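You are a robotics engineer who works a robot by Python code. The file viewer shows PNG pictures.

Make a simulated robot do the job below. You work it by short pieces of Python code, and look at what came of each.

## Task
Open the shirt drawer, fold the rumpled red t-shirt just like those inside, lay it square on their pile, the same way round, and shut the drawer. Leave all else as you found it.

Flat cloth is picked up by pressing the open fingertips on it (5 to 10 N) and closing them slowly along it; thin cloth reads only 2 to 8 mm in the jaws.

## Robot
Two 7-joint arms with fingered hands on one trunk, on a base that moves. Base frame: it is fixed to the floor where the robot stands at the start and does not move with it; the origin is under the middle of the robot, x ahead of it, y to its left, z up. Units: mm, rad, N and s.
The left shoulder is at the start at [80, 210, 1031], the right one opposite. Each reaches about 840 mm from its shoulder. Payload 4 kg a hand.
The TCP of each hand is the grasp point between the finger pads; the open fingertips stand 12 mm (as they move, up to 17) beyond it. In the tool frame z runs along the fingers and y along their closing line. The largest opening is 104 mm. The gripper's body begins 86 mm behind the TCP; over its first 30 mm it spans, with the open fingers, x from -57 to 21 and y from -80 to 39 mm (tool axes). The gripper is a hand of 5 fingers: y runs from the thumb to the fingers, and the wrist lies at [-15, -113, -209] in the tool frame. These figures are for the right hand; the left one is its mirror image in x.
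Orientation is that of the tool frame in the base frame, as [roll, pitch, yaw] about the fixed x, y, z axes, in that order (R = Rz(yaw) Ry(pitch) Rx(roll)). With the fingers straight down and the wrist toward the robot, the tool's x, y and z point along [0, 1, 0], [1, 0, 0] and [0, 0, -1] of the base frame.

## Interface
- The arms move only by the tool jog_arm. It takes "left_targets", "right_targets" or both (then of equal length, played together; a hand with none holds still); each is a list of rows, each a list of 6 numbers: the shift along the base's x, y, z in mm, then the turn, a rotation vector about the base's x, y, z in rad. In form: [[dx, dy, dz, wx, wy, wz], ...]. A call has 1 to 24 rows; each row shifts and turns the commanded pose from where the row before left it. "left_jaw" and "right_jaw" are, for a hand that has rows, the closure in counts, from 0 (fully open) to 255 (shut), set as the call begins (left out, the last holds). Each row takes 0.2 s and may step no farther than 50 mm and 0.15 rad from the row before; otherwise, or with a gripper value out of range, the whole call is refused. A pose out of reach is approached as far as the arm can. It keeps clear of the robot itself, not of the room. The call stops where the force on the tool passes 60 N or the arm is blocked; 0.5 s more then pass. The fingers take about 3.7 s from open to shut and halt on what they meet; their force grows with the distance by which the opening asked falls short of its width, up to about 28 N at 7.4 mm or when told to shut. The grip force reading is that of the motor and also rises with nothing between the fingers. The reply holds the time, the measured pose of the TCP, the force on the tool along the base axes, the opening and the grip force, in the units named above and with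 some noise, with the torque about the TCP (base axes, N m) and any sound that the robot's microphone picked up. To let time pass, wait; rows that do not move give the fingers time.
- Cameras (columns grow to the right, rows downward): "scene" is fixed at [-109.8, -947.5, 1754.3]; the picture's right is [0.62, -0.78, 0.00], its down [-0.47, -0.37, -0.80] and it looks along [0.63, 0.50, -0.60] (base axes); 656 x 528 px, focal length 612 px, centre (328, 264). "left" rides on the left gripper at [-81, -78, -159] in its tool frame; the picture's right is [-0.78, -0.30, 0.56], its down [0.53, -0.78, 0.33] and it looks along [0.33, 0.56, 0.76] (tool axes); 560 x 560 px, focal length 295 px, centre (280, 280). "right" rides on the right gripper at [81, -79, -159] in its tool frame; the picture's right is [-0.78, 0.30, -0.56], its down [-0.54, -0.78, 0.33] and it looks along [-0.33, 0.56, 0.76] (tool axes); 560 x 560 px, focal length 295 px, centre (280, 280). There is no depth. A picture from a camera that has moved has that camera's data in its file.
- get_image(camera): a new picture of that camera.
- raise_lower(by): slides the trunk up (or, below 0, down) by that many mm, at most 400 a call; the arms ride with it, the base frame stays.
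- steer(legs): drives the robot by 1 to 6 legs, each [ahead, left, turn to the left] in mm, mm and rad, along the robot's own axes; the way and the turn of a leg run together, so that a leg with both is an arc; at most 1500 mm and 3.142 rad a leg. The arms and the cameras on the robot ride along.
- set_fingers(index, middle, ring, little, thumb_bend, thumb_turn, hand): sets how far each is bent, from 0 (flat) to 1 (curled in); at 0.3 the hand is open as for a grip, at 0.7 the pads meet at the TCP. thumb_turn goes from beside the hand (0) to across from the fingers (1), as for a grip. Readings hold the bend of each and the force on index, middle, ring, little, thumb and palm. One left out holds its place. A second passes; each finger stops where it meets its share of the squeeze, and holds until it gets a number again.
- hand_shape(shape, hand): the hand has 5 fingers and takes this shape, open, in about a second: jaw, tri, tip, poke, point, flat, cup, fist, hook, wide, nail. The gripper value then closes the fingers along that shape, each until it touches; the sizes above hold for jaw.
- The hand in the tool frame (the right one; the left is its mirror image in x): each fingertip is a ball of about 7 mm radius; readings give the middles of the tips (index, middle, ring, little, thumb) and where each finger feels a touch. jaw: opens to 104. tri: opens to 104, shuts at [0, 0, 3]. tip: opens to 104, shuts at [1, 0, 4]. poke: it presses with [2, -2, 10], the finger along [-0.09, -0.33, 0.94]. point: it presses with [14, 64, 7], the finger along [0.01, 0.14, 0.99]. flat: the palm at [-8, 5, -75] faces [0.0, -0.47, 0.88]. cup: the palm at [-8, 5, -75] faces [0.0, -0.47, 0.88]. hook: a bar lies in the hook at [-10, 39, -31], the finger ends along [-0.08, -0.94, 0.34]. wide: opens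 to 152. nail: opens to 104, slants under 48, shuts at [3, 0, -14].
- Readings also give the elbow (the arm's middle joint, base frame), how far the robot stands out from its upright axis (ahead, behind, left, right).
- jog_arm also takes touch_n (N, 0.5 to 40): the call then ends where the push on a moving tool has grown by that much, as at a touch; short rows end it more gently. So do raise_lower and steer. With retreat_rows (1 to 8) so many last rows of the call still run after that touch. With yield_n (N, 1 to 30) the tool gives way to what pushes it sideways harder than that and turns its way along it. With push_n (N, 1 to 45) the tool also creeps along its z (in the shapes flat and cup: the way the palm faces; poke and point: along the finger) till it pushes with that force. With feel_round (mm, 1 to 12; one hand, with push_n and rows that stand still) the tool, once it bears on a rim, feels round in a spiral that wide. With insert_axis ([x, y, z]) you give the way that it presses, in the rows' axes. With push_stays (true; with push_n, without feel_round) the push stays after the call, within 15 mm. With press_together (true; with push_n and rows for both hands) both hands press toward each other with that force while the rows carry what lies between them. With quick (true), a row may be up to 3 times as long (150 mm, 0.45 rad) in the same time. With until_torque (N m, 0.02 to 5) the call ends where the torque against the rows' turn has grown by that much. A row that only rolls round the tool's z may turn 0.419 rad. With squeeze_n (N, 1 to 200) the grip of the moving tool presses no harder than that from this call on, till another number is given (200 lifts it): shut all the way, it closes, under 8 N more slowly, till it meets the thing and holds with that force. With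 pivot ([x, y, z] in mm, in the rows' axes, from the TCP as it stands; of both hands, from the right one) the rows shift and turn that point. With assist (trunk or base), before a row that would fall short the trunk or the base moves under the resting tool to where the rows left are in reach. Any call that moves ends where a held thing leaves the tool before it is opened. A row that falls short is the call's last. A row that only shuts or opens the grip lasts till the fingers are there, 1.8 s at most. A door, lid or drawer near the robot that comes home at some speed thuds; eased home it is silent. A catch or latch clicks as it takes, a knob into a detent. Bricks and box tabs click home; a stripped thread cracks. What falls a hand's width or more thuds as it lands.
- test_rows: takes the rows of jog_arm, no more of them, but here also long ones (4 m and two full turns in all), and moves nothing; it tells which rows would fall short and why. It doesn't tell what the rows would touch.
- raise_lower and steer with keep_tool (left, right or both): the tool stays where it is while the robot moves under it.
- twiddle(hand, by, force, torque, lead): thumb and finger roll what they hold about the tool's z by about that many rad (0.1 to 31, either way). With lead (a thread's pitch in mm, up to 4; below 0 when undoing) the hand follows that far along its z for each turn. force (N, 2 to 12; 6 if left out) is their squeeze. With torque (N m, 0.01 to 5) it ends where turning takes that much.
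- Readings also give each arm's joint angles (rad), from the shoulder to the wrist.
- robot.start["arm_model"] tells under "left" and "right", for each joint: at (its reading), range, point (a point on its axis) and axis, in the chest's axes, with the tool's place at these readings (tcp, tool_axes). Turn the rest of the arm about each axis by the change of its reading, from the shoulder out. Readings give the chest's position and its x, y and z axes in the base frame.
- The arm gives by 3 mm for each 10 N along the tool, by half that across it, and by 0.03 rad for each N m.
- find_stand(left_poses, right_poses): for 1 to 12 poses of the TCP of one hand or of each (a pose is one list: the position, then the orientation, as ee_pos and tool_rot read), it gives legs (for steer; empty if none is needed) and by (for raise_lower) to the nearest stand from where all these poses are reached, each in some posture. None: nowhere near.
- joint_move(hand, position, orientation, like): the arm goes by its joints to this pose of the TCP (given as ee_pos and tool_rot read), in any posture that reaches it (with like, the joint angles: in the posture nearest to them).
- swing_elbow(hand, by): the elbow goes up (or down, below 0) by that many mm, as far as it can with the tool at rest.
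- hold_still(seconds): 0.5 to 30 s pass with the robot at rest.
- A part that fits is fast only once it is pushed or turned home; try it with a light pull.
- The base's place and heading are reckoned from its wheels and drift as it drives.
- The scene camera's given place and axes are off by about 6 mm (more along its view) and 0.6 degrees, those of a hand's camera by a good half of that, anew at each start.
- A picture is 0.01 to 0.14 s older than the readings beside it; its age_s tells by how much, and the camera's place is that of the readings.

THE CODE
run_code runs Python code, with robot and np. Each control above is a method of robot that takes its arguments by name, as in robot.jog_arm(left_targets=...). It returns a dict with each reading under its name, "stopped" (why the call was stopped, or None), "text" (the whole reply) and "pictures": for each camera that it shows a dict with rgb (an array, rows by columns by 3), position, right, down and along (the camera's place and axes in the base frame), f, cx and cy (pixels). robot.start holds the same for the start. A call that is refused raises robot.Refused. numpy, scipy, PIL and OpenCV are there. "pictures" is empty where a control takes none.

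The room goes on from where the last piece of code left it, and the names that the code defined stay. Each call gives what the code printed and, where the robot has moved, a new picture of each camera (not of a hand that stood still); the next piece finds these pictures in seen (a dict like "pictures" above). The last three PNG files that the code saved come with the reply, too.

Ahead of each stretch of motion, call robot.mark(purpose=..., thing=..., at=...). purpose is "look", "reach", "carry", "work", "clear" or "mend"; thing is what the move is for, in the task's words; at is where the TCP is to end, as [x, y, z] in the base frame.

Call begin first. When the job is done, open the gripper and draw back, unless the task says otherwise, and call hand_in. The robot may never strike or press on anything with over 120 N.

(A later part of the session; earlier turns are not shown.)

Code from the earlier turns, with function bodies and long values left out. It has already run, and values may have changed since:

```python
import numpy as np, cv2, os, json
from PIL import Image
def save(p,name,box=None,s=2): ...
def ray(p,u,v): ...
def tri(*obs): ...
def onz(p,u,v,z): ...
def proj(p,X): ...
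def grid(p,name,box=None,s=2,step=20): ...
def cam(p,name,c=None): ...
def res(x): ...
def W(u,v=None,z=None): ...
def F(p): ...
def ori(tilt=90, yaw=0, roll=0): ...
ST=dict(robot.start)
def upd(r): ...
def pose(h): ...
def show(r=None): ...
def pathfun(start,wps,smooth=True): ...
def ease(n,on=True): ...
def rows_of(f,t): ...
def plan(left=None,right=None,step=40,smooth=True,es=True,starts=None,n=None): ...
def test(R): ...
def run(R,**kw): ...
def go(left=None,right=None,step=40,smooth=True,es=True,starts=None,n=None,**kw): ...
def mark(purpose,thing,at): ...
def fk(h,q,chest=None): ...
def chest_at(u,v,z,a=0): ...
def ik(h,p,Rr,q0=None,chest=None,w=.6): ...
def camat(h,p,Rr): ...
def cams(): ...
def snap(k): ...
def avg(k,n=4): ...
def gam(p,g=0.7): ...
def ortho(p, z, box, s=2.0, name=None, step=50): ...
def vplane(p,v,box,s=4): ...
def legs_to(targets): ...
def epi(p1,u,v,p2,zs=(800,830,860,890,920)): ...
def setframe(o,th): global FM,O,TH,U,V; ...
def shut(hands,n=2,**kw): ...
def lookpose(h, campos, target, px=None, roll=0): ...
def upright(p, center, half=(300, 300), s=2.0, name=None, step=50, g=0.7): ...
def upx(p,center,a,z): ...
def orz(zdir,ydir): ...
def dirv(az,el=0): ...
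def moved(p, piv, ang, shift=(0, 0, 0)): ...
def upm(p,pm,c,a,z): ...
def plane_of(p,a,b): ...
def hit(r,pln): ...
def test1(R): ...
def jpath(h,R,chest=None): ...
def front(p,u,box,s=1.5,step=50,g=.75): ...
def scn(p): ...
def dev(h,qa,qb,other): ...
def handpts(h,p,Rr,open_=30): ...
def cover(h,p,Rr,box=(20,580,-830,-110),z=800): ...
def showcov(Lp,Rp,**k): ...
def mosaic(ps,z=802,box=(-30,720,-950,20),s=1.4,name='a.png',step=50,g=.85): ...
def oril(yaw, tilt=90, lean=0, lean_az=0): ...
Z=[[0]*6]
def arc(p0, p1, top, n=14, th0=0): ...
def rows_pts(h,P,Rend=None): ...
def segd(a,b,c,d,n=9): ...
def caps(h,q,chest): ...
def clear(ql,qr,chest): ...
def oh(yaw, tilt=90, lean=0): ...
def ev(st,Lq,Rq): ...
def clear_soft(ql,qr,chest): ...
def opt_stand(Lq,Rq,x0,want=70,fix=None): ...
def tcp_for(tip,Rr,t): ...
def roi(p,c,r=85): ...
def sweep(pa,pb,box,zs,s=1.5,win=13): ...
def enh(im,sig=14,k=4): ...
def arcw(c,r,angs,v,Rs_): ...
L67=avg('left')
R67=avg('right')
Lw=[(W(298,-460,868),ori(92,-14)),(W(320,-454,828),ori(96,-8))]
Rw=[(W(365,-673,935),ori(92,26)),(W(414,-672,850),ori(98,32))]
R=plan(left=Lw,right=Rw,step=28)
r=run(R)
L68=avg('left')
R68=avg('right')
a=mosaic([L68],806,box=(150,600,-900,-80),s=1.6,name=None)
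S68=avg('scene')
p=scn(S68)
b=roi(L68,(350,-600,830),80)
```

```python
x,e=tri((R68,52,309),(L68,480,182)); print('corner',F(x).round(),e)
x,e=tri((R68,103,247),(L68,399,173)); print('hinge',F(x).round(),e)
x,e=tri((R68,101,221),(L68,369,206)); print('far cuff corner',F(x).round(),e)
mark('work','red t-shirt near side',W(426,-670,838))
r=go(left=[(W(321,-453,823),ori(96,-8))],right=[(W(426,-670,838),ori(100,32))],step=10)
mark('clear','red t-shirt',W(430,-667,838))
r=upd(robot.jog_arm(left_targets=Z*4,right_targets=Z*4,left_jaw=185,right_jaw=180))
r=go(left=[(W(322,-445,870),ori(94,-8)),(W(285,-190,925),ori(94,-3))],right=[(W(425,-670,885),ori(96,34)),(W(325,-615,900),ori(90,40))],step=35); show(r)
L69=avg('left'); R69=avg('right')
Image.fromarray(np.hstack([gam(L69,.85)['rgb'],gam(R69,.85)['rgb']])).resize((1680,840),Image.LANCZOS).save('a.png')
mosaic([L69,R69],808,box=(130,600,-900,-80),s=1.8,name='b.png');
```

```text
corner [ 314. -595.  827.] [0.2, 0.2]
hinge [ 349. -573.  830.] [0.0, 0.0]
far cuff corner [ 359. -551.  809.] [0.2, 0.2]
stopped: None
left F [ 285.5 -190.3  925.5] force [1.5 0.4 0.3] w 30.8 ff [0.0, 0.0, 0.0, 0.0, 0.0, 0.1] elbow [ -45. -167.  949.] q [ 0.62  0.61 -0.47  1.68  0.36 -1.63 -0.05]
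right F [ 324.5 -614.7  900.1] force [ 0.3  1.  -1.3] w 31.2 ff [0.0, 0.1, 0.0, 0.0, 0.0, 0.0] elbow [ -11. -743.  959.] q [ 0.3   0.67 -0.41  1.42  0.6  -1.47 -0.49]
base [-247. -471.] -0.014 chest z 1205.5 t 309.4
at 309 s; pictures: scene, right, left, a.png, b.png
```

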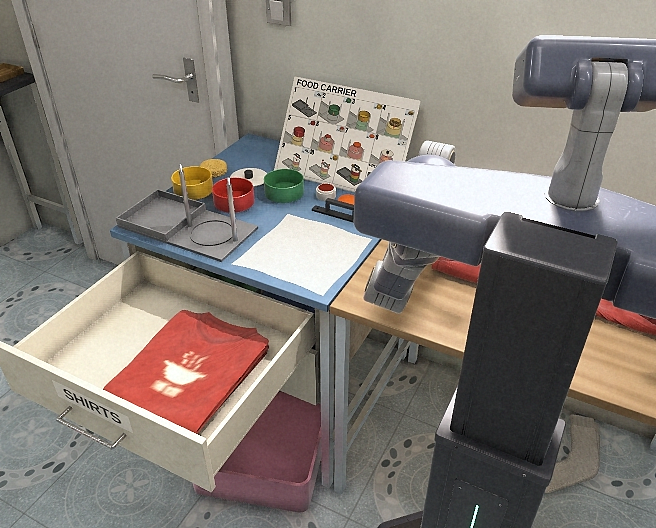

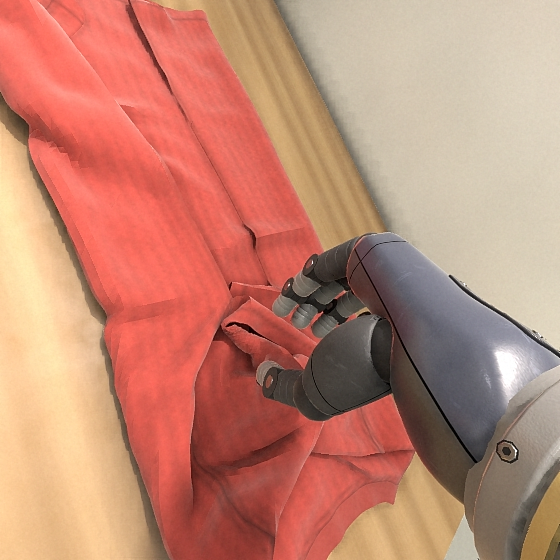

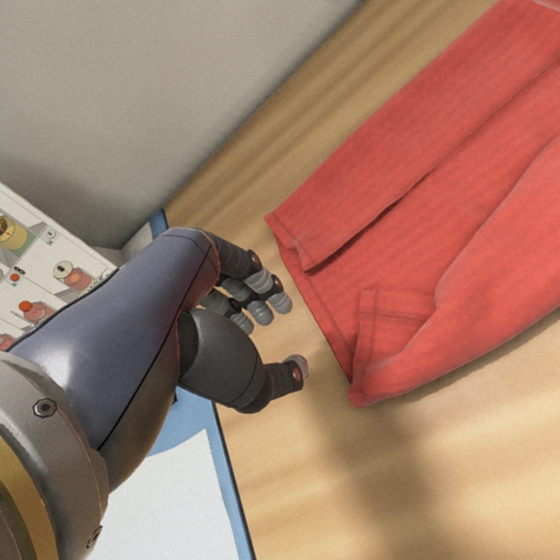

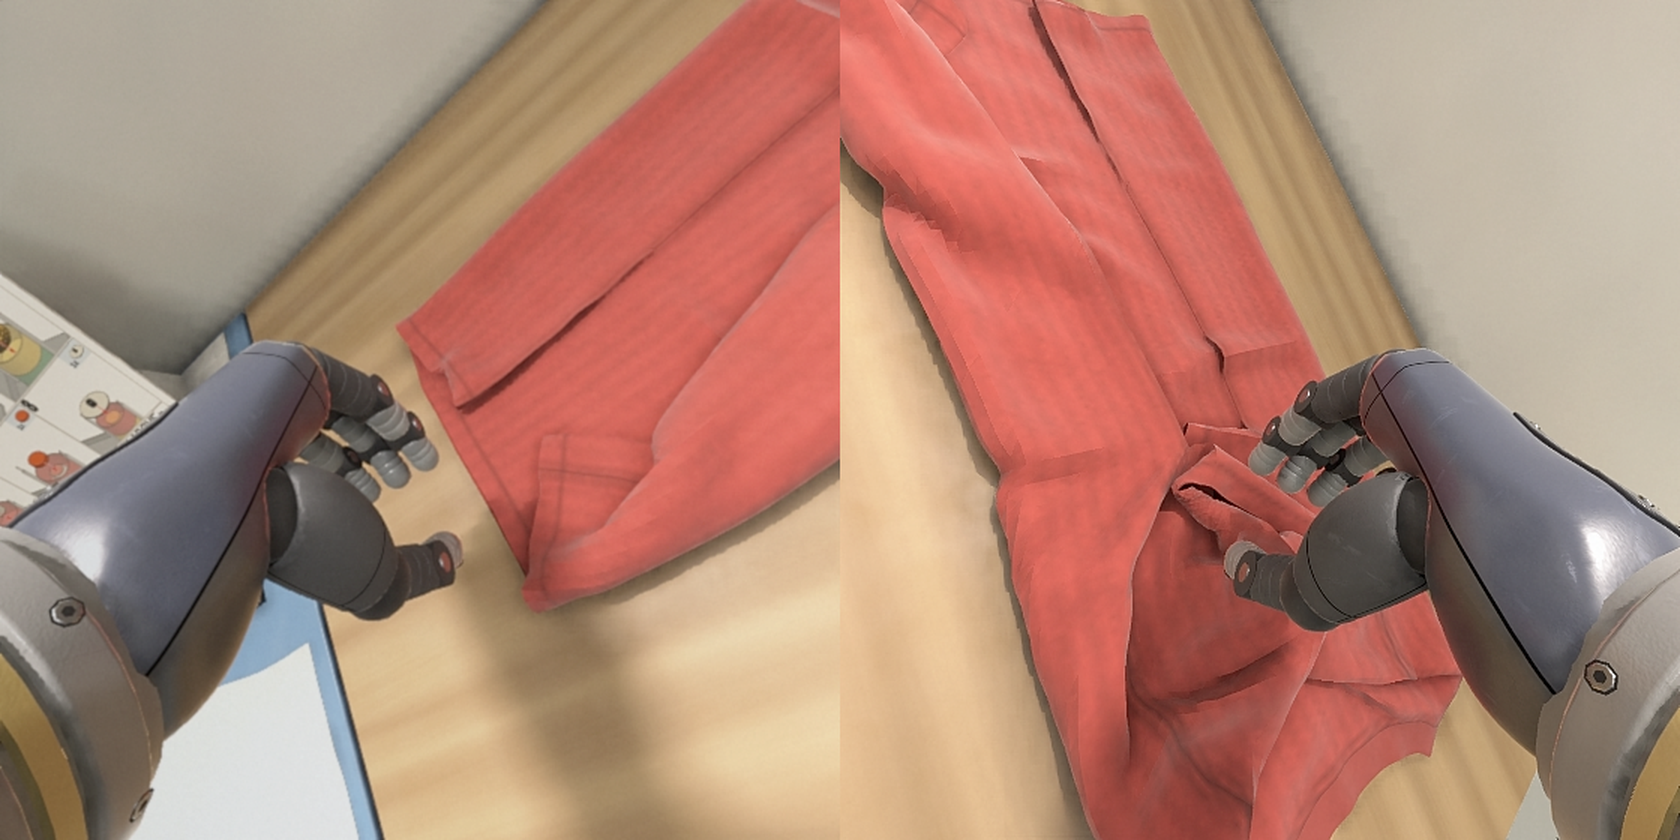

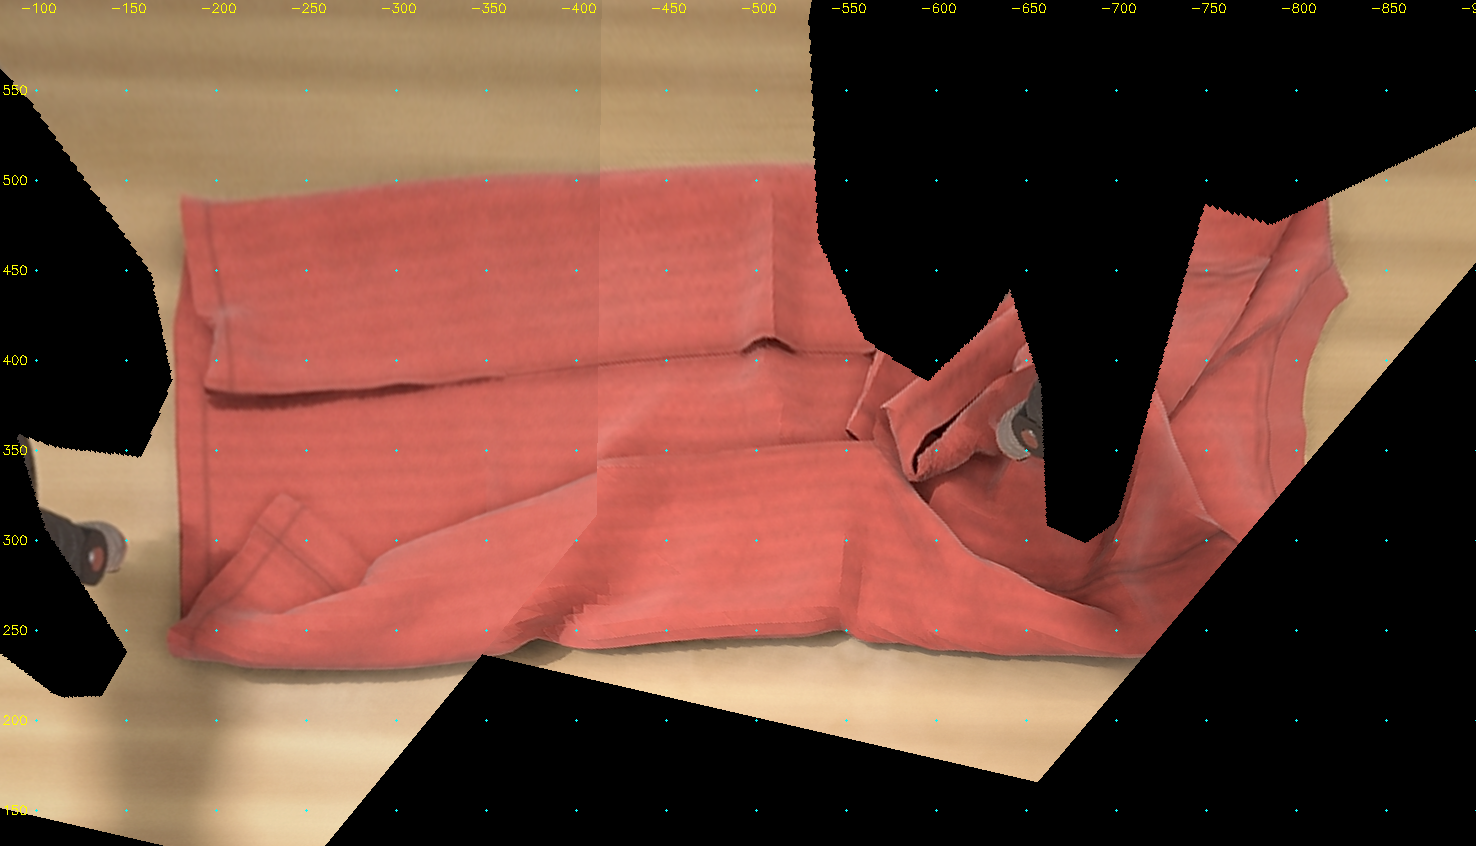

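```python
pl=W(300,-243,842); pr=W(330,-594,858)
R=plan(left=[(pl,ori(90,-10))],right=[(pr,ori(90,20))],step=25); print(test1(R))
mark('mend','red t-shirt near side',pr)
r=run(R,left_jaw=255,right_jaw=200); show(r); print(ST['left_fingertips'],ST['right_fingertips'])
L70=avg('left'); R70=avg('right')
save(gam(L70,.85),'c.png',box=(140,220,480,500),s=3.5)
b=roi(R70,(335,-595,825),65); grid(gam(R70,.85),'a.png',box=b,s=1000/(b[2]-b[0]),step=10)
b=roi(R69,(335,-595,825),65); grid(gam(R69,.85),'b.png',box=b,s=1000/(b[2]-b[0]),step=10)
```

```text
every row is in reach
stopped: None
left F [ 299.  -243.3  841.6] force [ 1.5 -0.9  0.1] w 0.4 ff [0.0, 0.0, 0.1, 0.0, 0.0, 0.0] elbow [ -86. -196.  925.] q [ 0.59  0.42 -0.56  1.59  0.33 -1.3  -0.14]
right F [ 329.7 -594.4  857.8] force [-0.1  0.3  1.4] w 21.1 ff [0.1, 0.0, 0.0, 0.0, 0.1, 0.0] elbow [ -37. -721.  941.] q [ 0.2   0.55 -0.43  1.44  0.29 -1.3  -0.09]
base [-247. -471.] -0.014 chest z 1205.9 t 310.9
[[-5.9, 6.7, 4.0], [11.1, 5.9, 3.7], [28.2, 3.3, 0.1], [43.0, 6.1, -11.8], [0.0, -9.3, 3.1]] [[6.5, 18.1, 4.2], [-10.7, 19.3, 4.0], [-27.3, 18.8, 1.0], [-41.6, 20.4, -12.8], [-0.1, -19.1, 2.6]]
at 311 s; pictures: scene, right, left, c.png, a.png, b.png
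```

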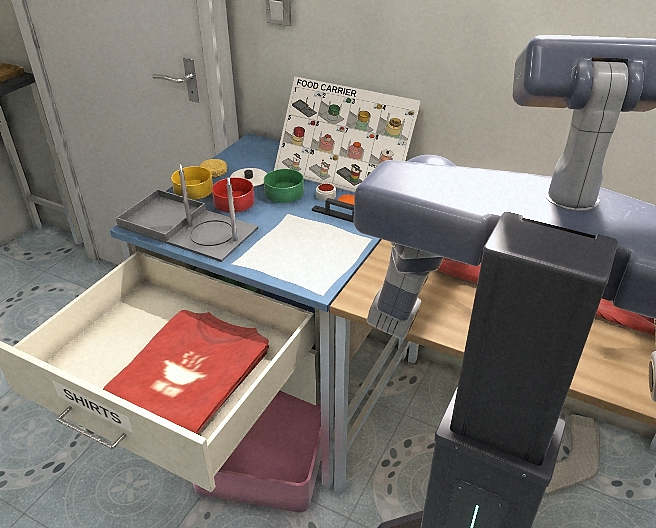

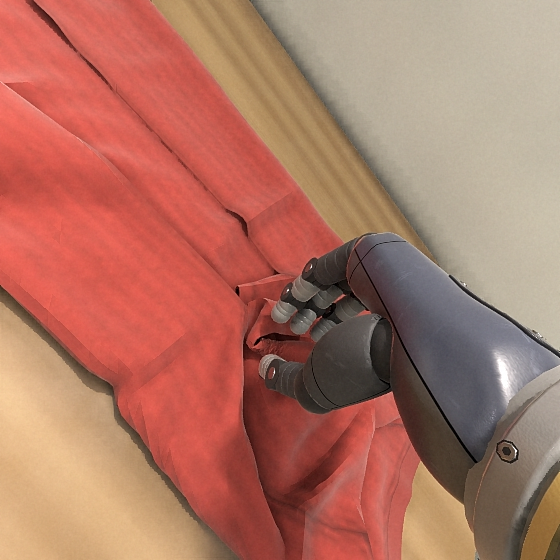

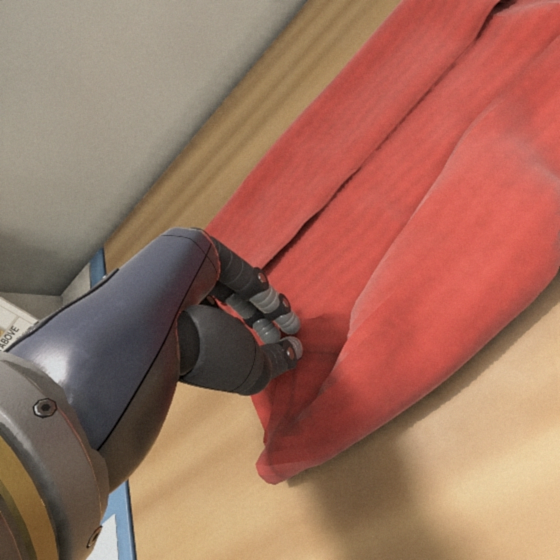

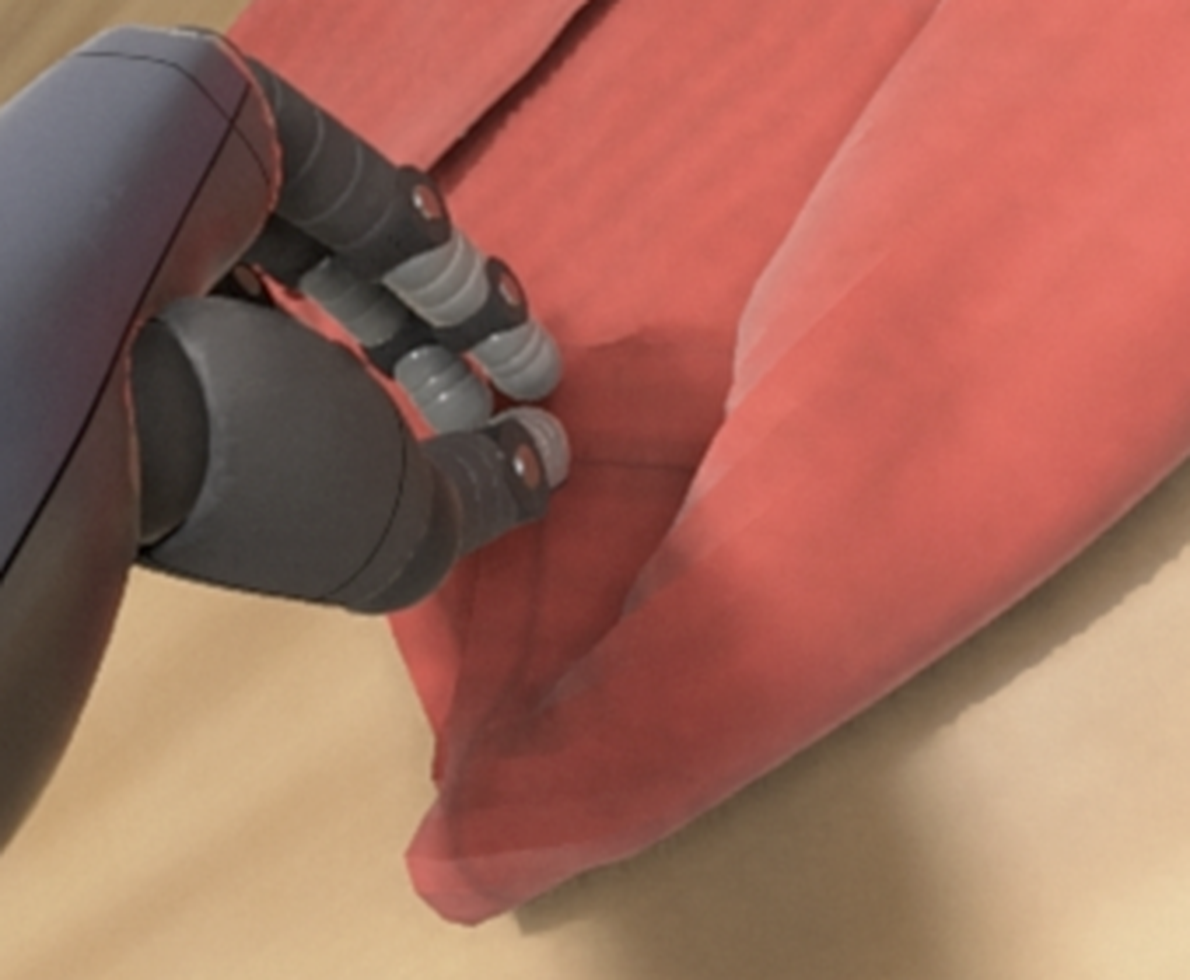

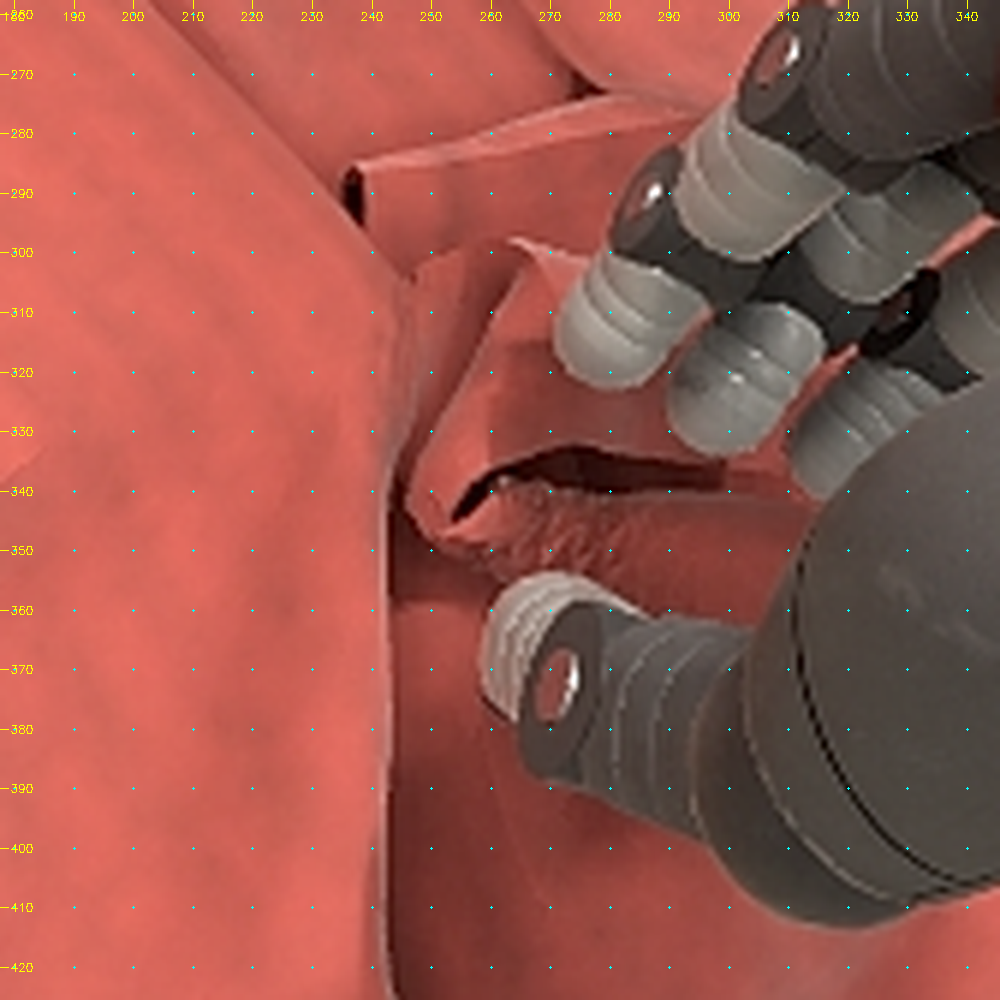

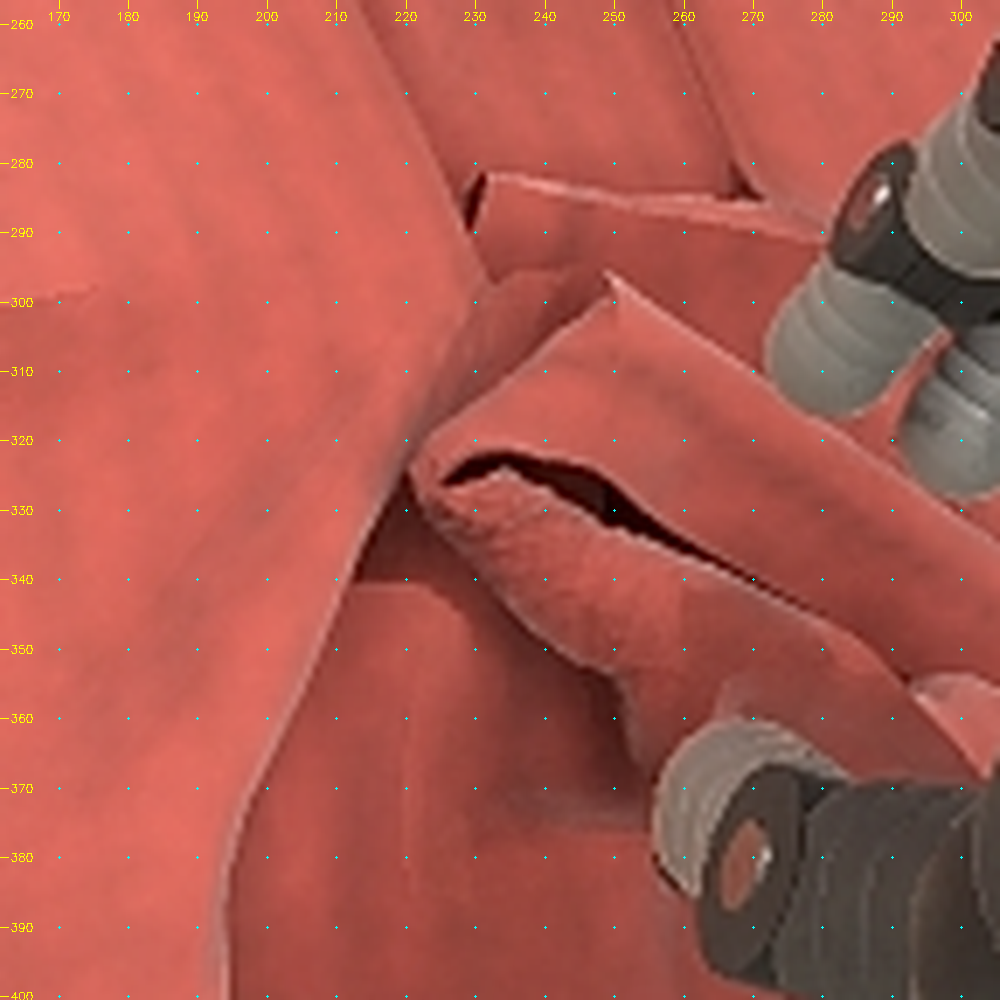

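```python
for nm,a,b in [('corner',(249,346),(222.5,327)),('slit end',(254,345),(225.5,326)),('hinge',(263,298),(249,296)),('armpit',(246,304),(232,297)),('far cuff',(238,286),(231,282))]:
    x,e=tri((R70,*a),(R69,*b)); print(nm,F(x).round(),e)
box=(280,400,-660,-540); H,Q=sweep(R70,R69,box,list(range(800,848,2)),2,20)
im=ortho(gam(R69,.85),824,box,8,None,50)
for i in range(10,H.shape[0],16):
    for j in range(10,H.shape[1],16):
        if Q[i,j]>.6: cv2.putText(im,str(H[i,j]-800),(int(j*4)-8,int(i*4)+4),0,.45,(255,255,255),1)
Image.fromarray(im).save('a.png')
box=(220,360,-330,-165); H,Q=sweep(L70,L69,box,list(range(796,840,1)),2,24)
im=ortho(gam(L69,.85),808,box,6,None,50)
for i in range(10,H.shape[0],16):
    for j in range(10,H.shape[1],16):
        if Q[i,j]>.6: cv2.putText(im,str(H[i,j]-800),(int(j*3)-8,int(i*3)+4),0,.45,(255,255,255),1)
Image.fromarray(im).save('b.png')
```

```text
corner [ 325. -589.  825.] [0.3, 0.3]
slit end [ 325. -590.  832.] [0.1, 0.1]
hinge [ 363. -572.  824.] [0.6, 0.6]
armpit [ 349. -566.  819.] [0.2, 0.2]
far cuff [ 356. -552.  816.] [0.1, 0.1]
at 311 s; pictures: a.png, b.png
```

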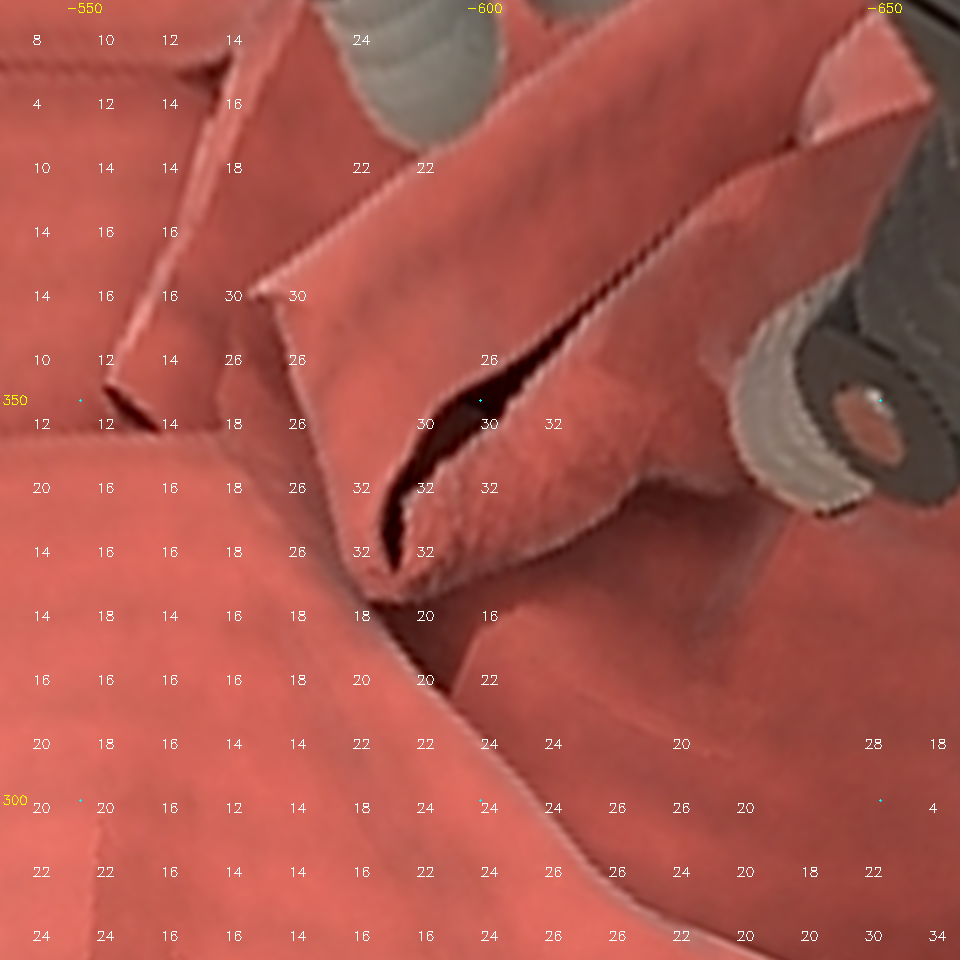

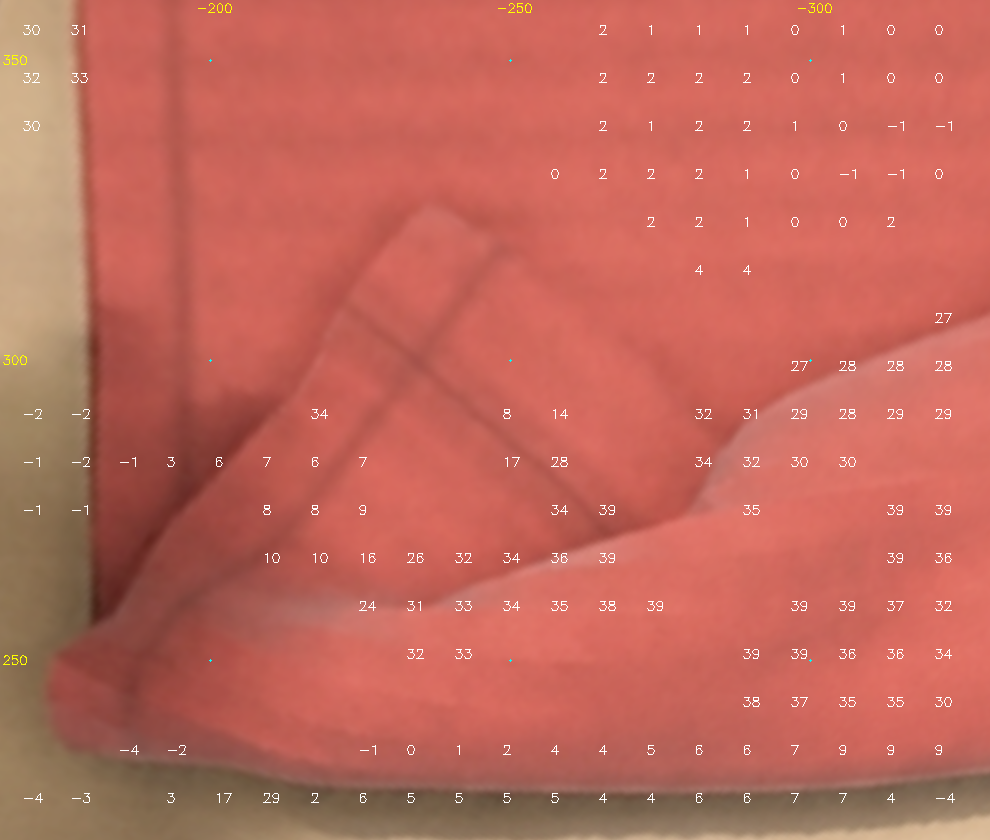

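```python
pl=W(301,-243,816.5); pr=W(331,-591,833)
R=plan(left=[(pl,ori(90,-10))],right=[(W(331,-592,852),ori(90,62)),(pr,ori(90,70))],step=30); print(test1(R))
mark('mend','red t-shirt near side',pr)
r=run(R,right_jaw=185); show(r)
L71=avg('left'); R71=avg('right')
Image.fromarray(np.hstack([gam(L71,.85)['rgb'][220:500,140:420],gam(R71,.85)['rgb'][220:500,140:420]])).resize((1680,840),Image.LANCZOS).save('a.png')
```

```text
every row is in reach
stopped: None
left F [ 302.  -242.7  817. ] force [ 0.6 -0.3 -0.1] w 0.0 ff [0.0, 0.0, 0.0, 0.0, 0.0, 0.0] elbow [ -92. -200.  923.] q [ 0.59  0.4  -0.57  1.53  0.32 -1.22 -0.17]
right F [ 331.2 -590.8  833.5] force [-1.  -0.2  0.4] w 26.5 ff [0.0, 0.0, 0.0, 0.0, 0.1, 0.0] elbow [  12. -742.  977.] q [ 0.25  0.77 -0.44  1.03  0.88 -1.43 -1.1 ]
base [-247. -471.] -0.014 chest z 1205.9 t 313.4
at 313 s; pictures: scene, right, left, a.png
```

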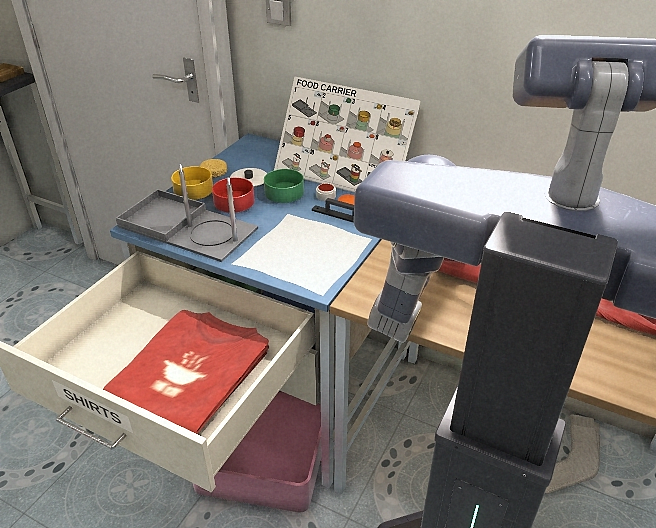

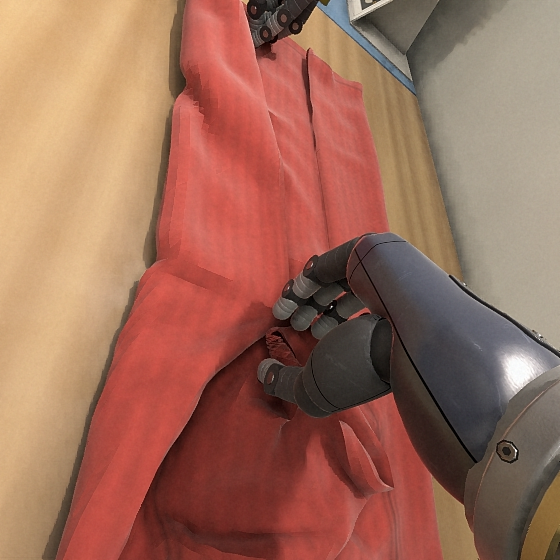

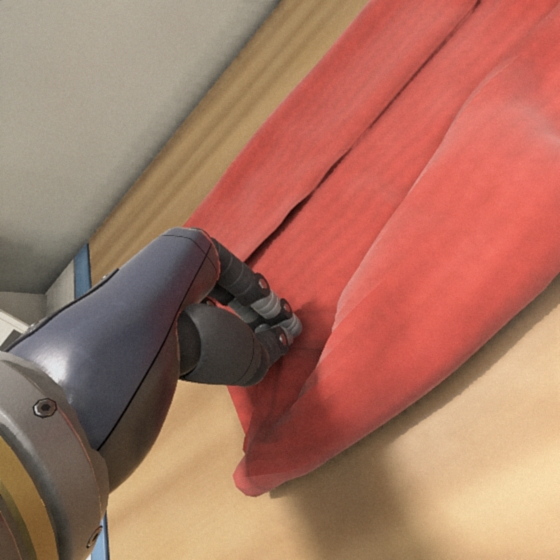

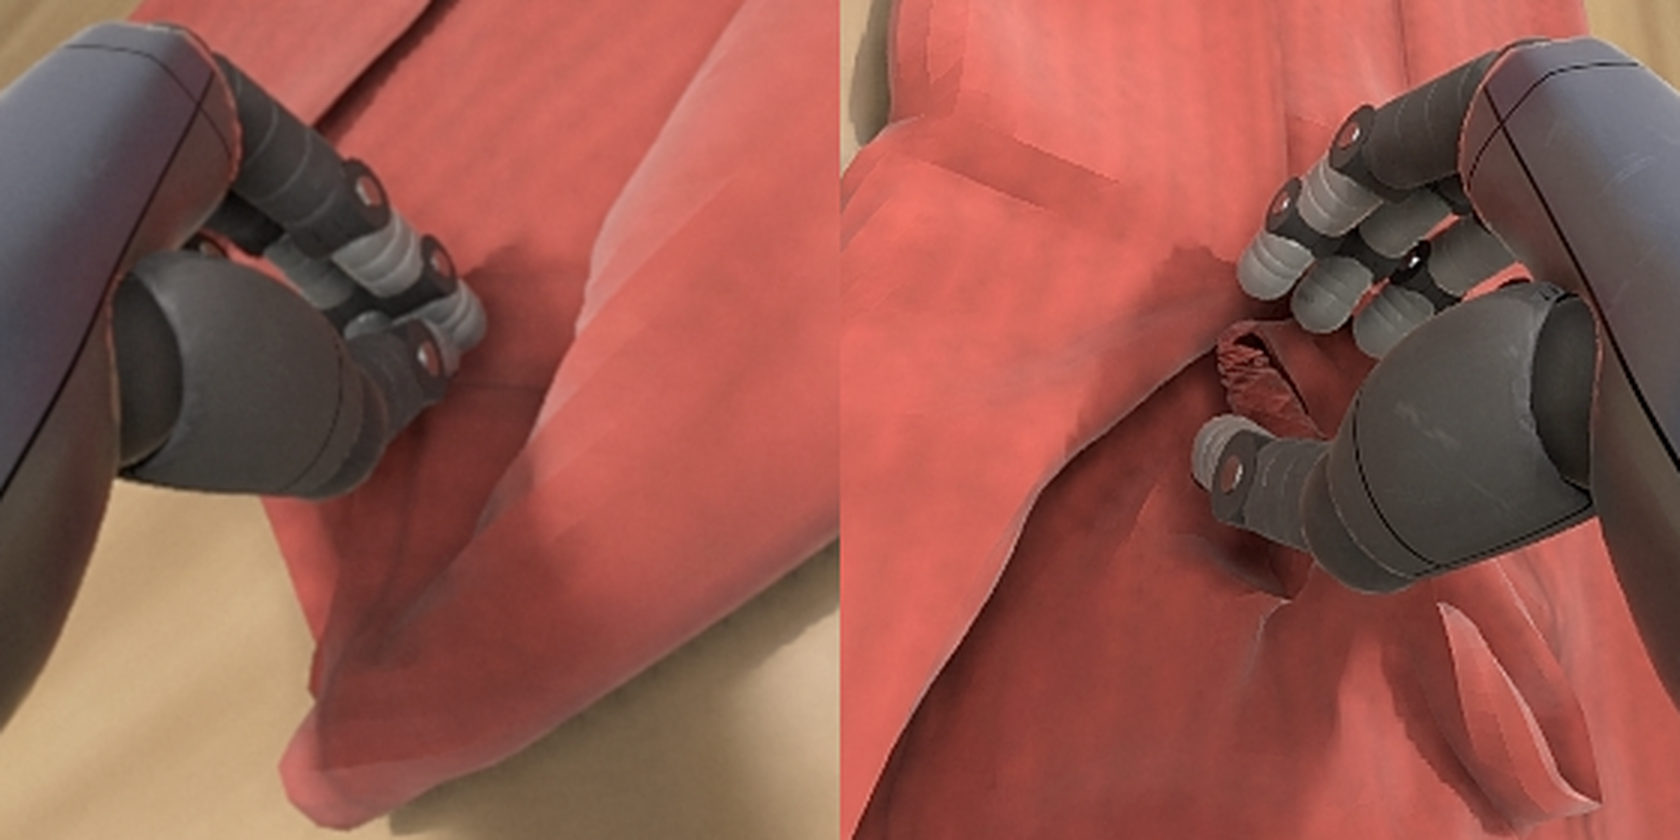

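```python
mark('mend','red t-shirt near side',W(315,-222,816))
R=plan(left=[(W(315,-222,816),ori(90,-3))],n=7); R['right']=np.zeros((7,6))
r=run(R,right_jaw=255); show(r)
L72=avg('left'); R72=avg('right')
Image.fromarray(np.hstack([gam(L72,.85)['rgb'][200:520,140:460],gam(R72,.85)['rgb'][200:520,140:460]])).resize((1680,840),Image.LANCZOS).save('a.png')
a=mosaic([L71],804,box=(200,520,-450,-130),s=2.4,name=None); b=mosaic([L72],804,box=(200,520,-450,-130),s=2.4,name=None)
Image.fromarray(np.hstack([a,b])).save('b.png')
```

```text
stopped: None
left F [ 314.7 -221.8  815.9] force [0.7 1.  0.8] w 0.0 ff [0.0, 0.0, 0.0, 0.0, 0.0, 0.0] elbow [ -84. -197.  926.] q [ 0.58  0.42 -0.54  1.48  0.26 -1.2  -0.06]
right F [ 331.1 -591.   833.4] force [-0.7  0.   0.4] w 0.0 ff [0.0, 0.1, 0.1, 0.0, 0.1, 0.0] elbow [  12. -742.  977.] q [ 0.25  0.76 -0.44  1.03  0.87 -1.43 -1.09]
base [-247. -471.] -0.014 chest z 1205.9 t 315.4
at 316 s; pictures: scene, right, left, a.png, b.png
```

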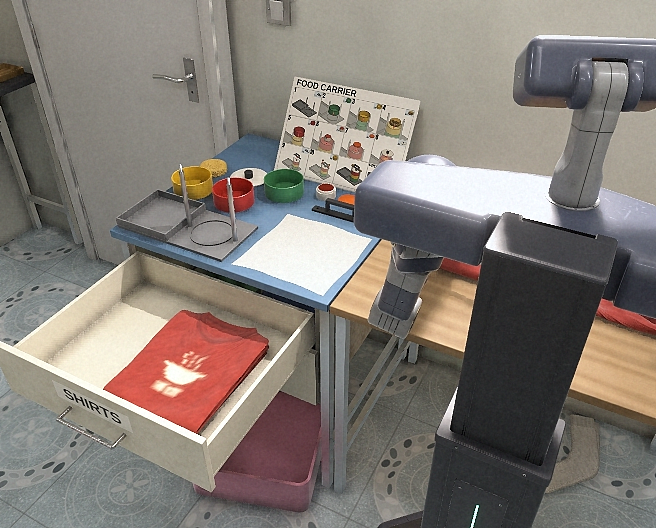

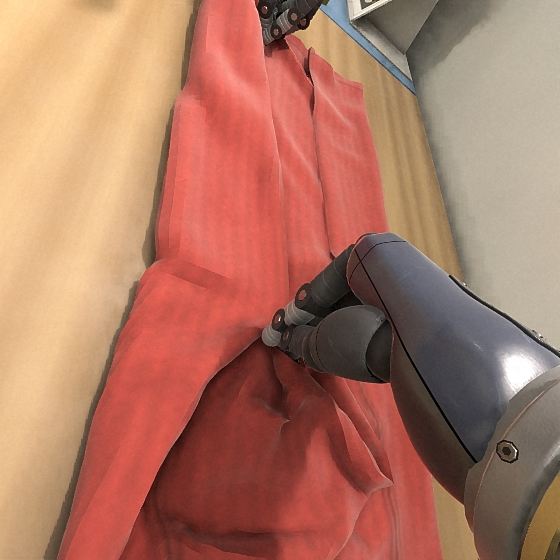

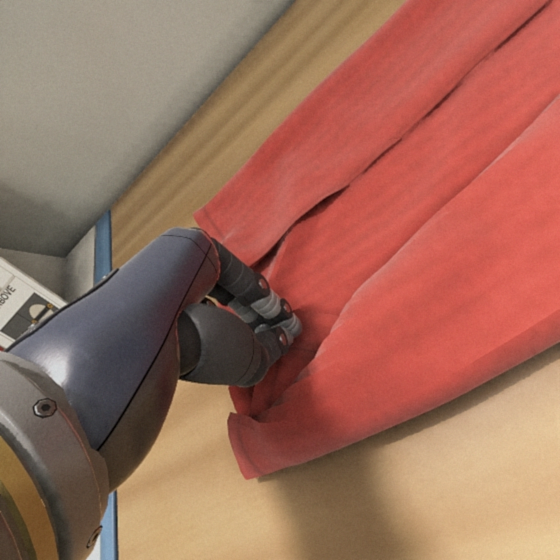

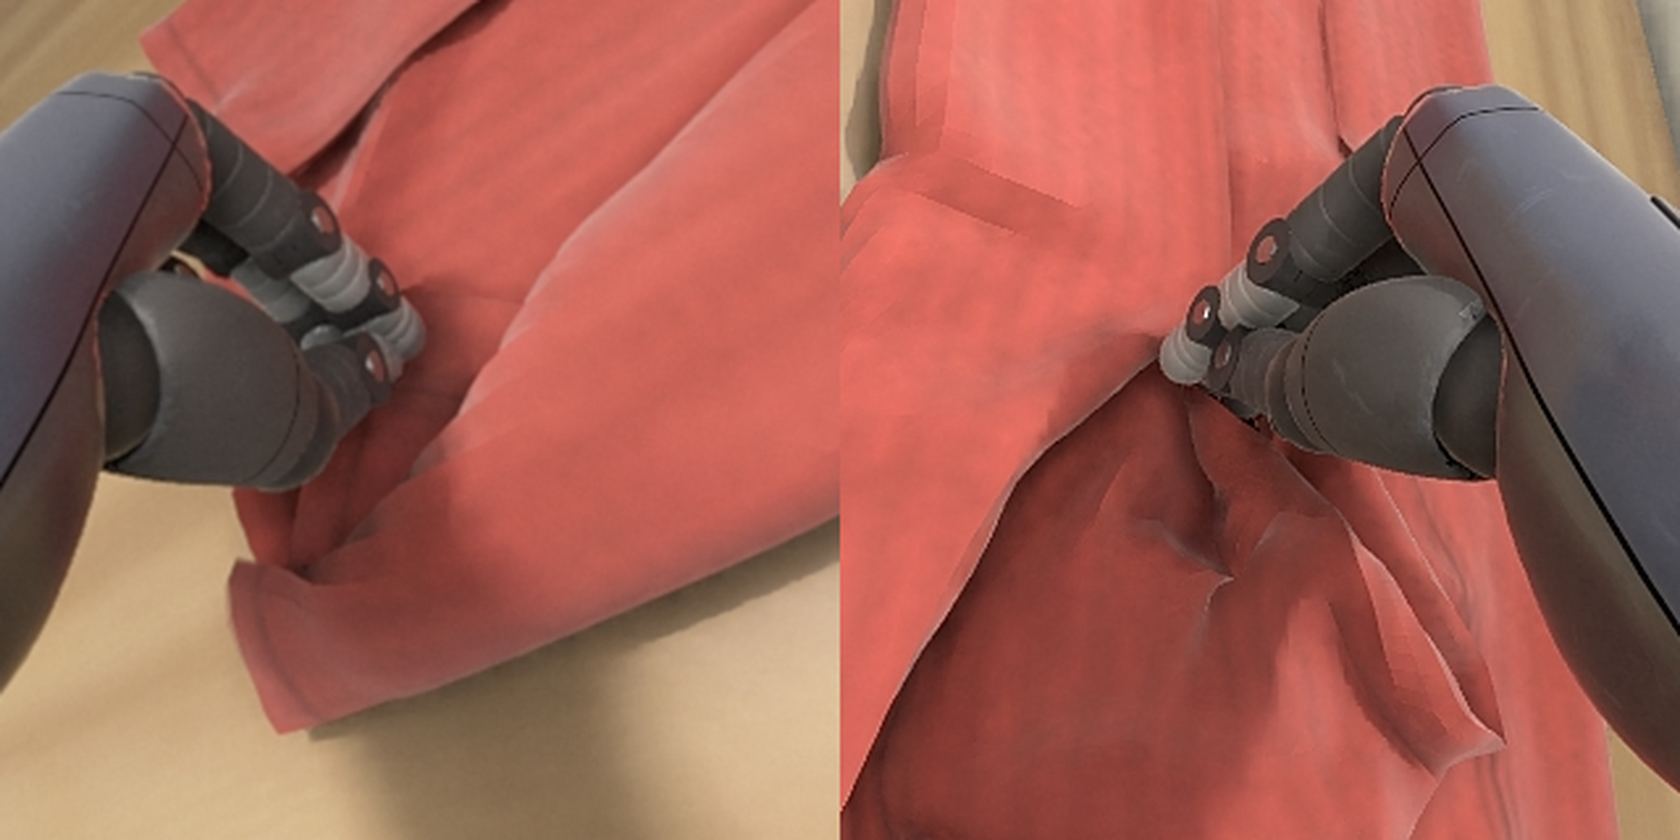

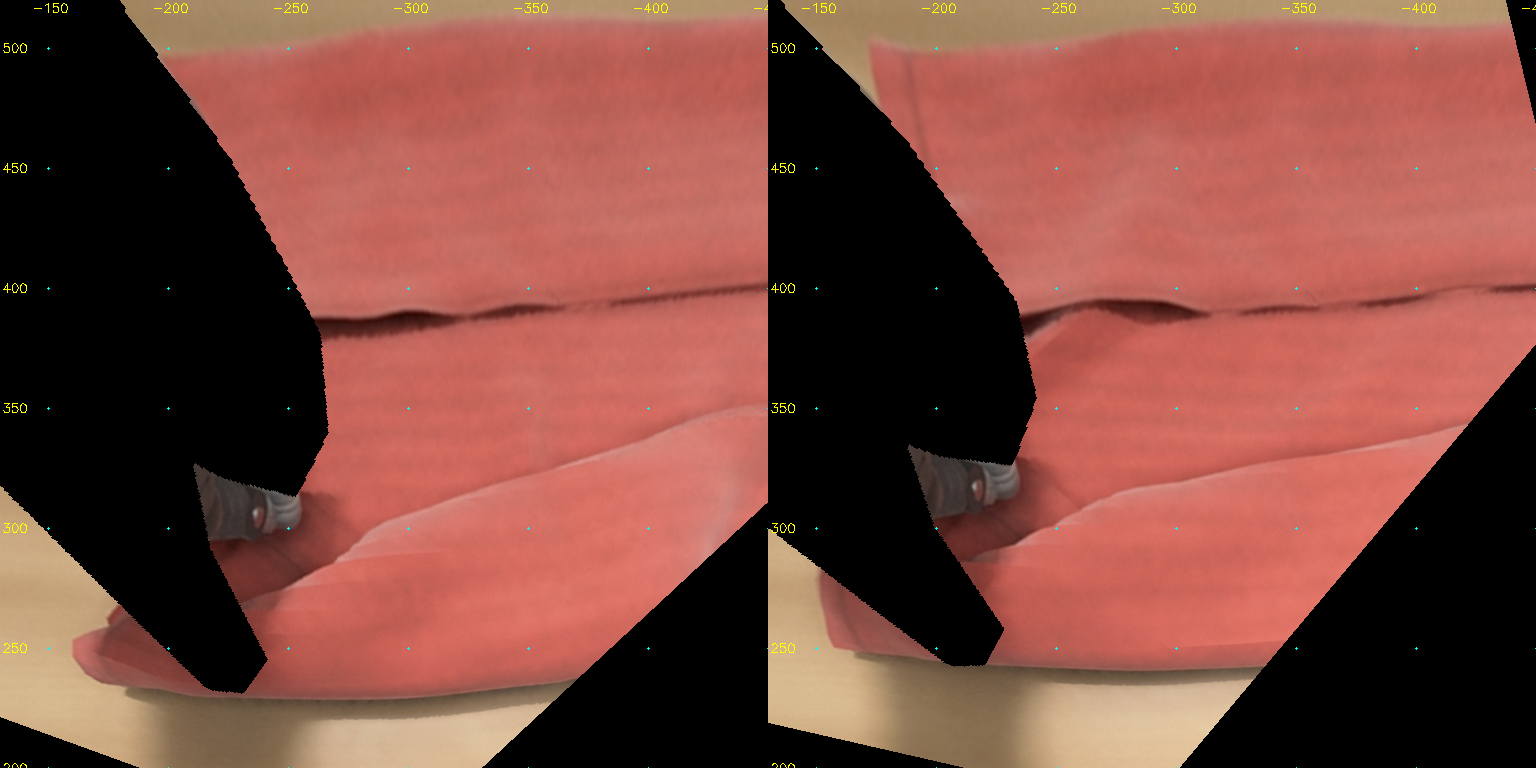

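```python
mark('mend','red t-shirt near side',W(360,-574,866))
r=go(left=[(W(303,-220,816),ori(90,-3))],right=[(W(340,-586,855),ori(90,72)),(W(362,-573,866),ori(90,76))],step=14); show(r)
L73=avg('left'); R73=avg('right')
Image.fromarray(np.hstack([gam(L73,.85)['rgb'][200:520,140:460],gam(R73,.85)['rgb'][200:520,140:460]])).resize((1680,840),Image.LANCZOS).save('a.png')
```

```text
stopped: None
left F [ 302.9 -219.6  815.6] force [ 1.7 -0.6  1.1] w 0.0 ff [0.1, 0.0, 0.0, 0.0, 0.1, 0.0] elbow [ -94. -202.  922.] q [ 0.6   0.39 -0.54  1.53  0.25 -1.22 -0.08]
right F [ 362.  -573.3  866.2] force [-1.7 -0.2 -0.9] w 0.0 ff [0.0, 0.0, 0.1, 0.1, 0.1, 0.0] elbow [  56. -733. 1017.] q [ 0.16  0.95 -0.42  0.81  0.95 -1.46 -1.19]
base [-247. -471.] -0.014 chest z 1205.9 t 317.3
at 317 s; pictures: scene, right, left, a.png
```

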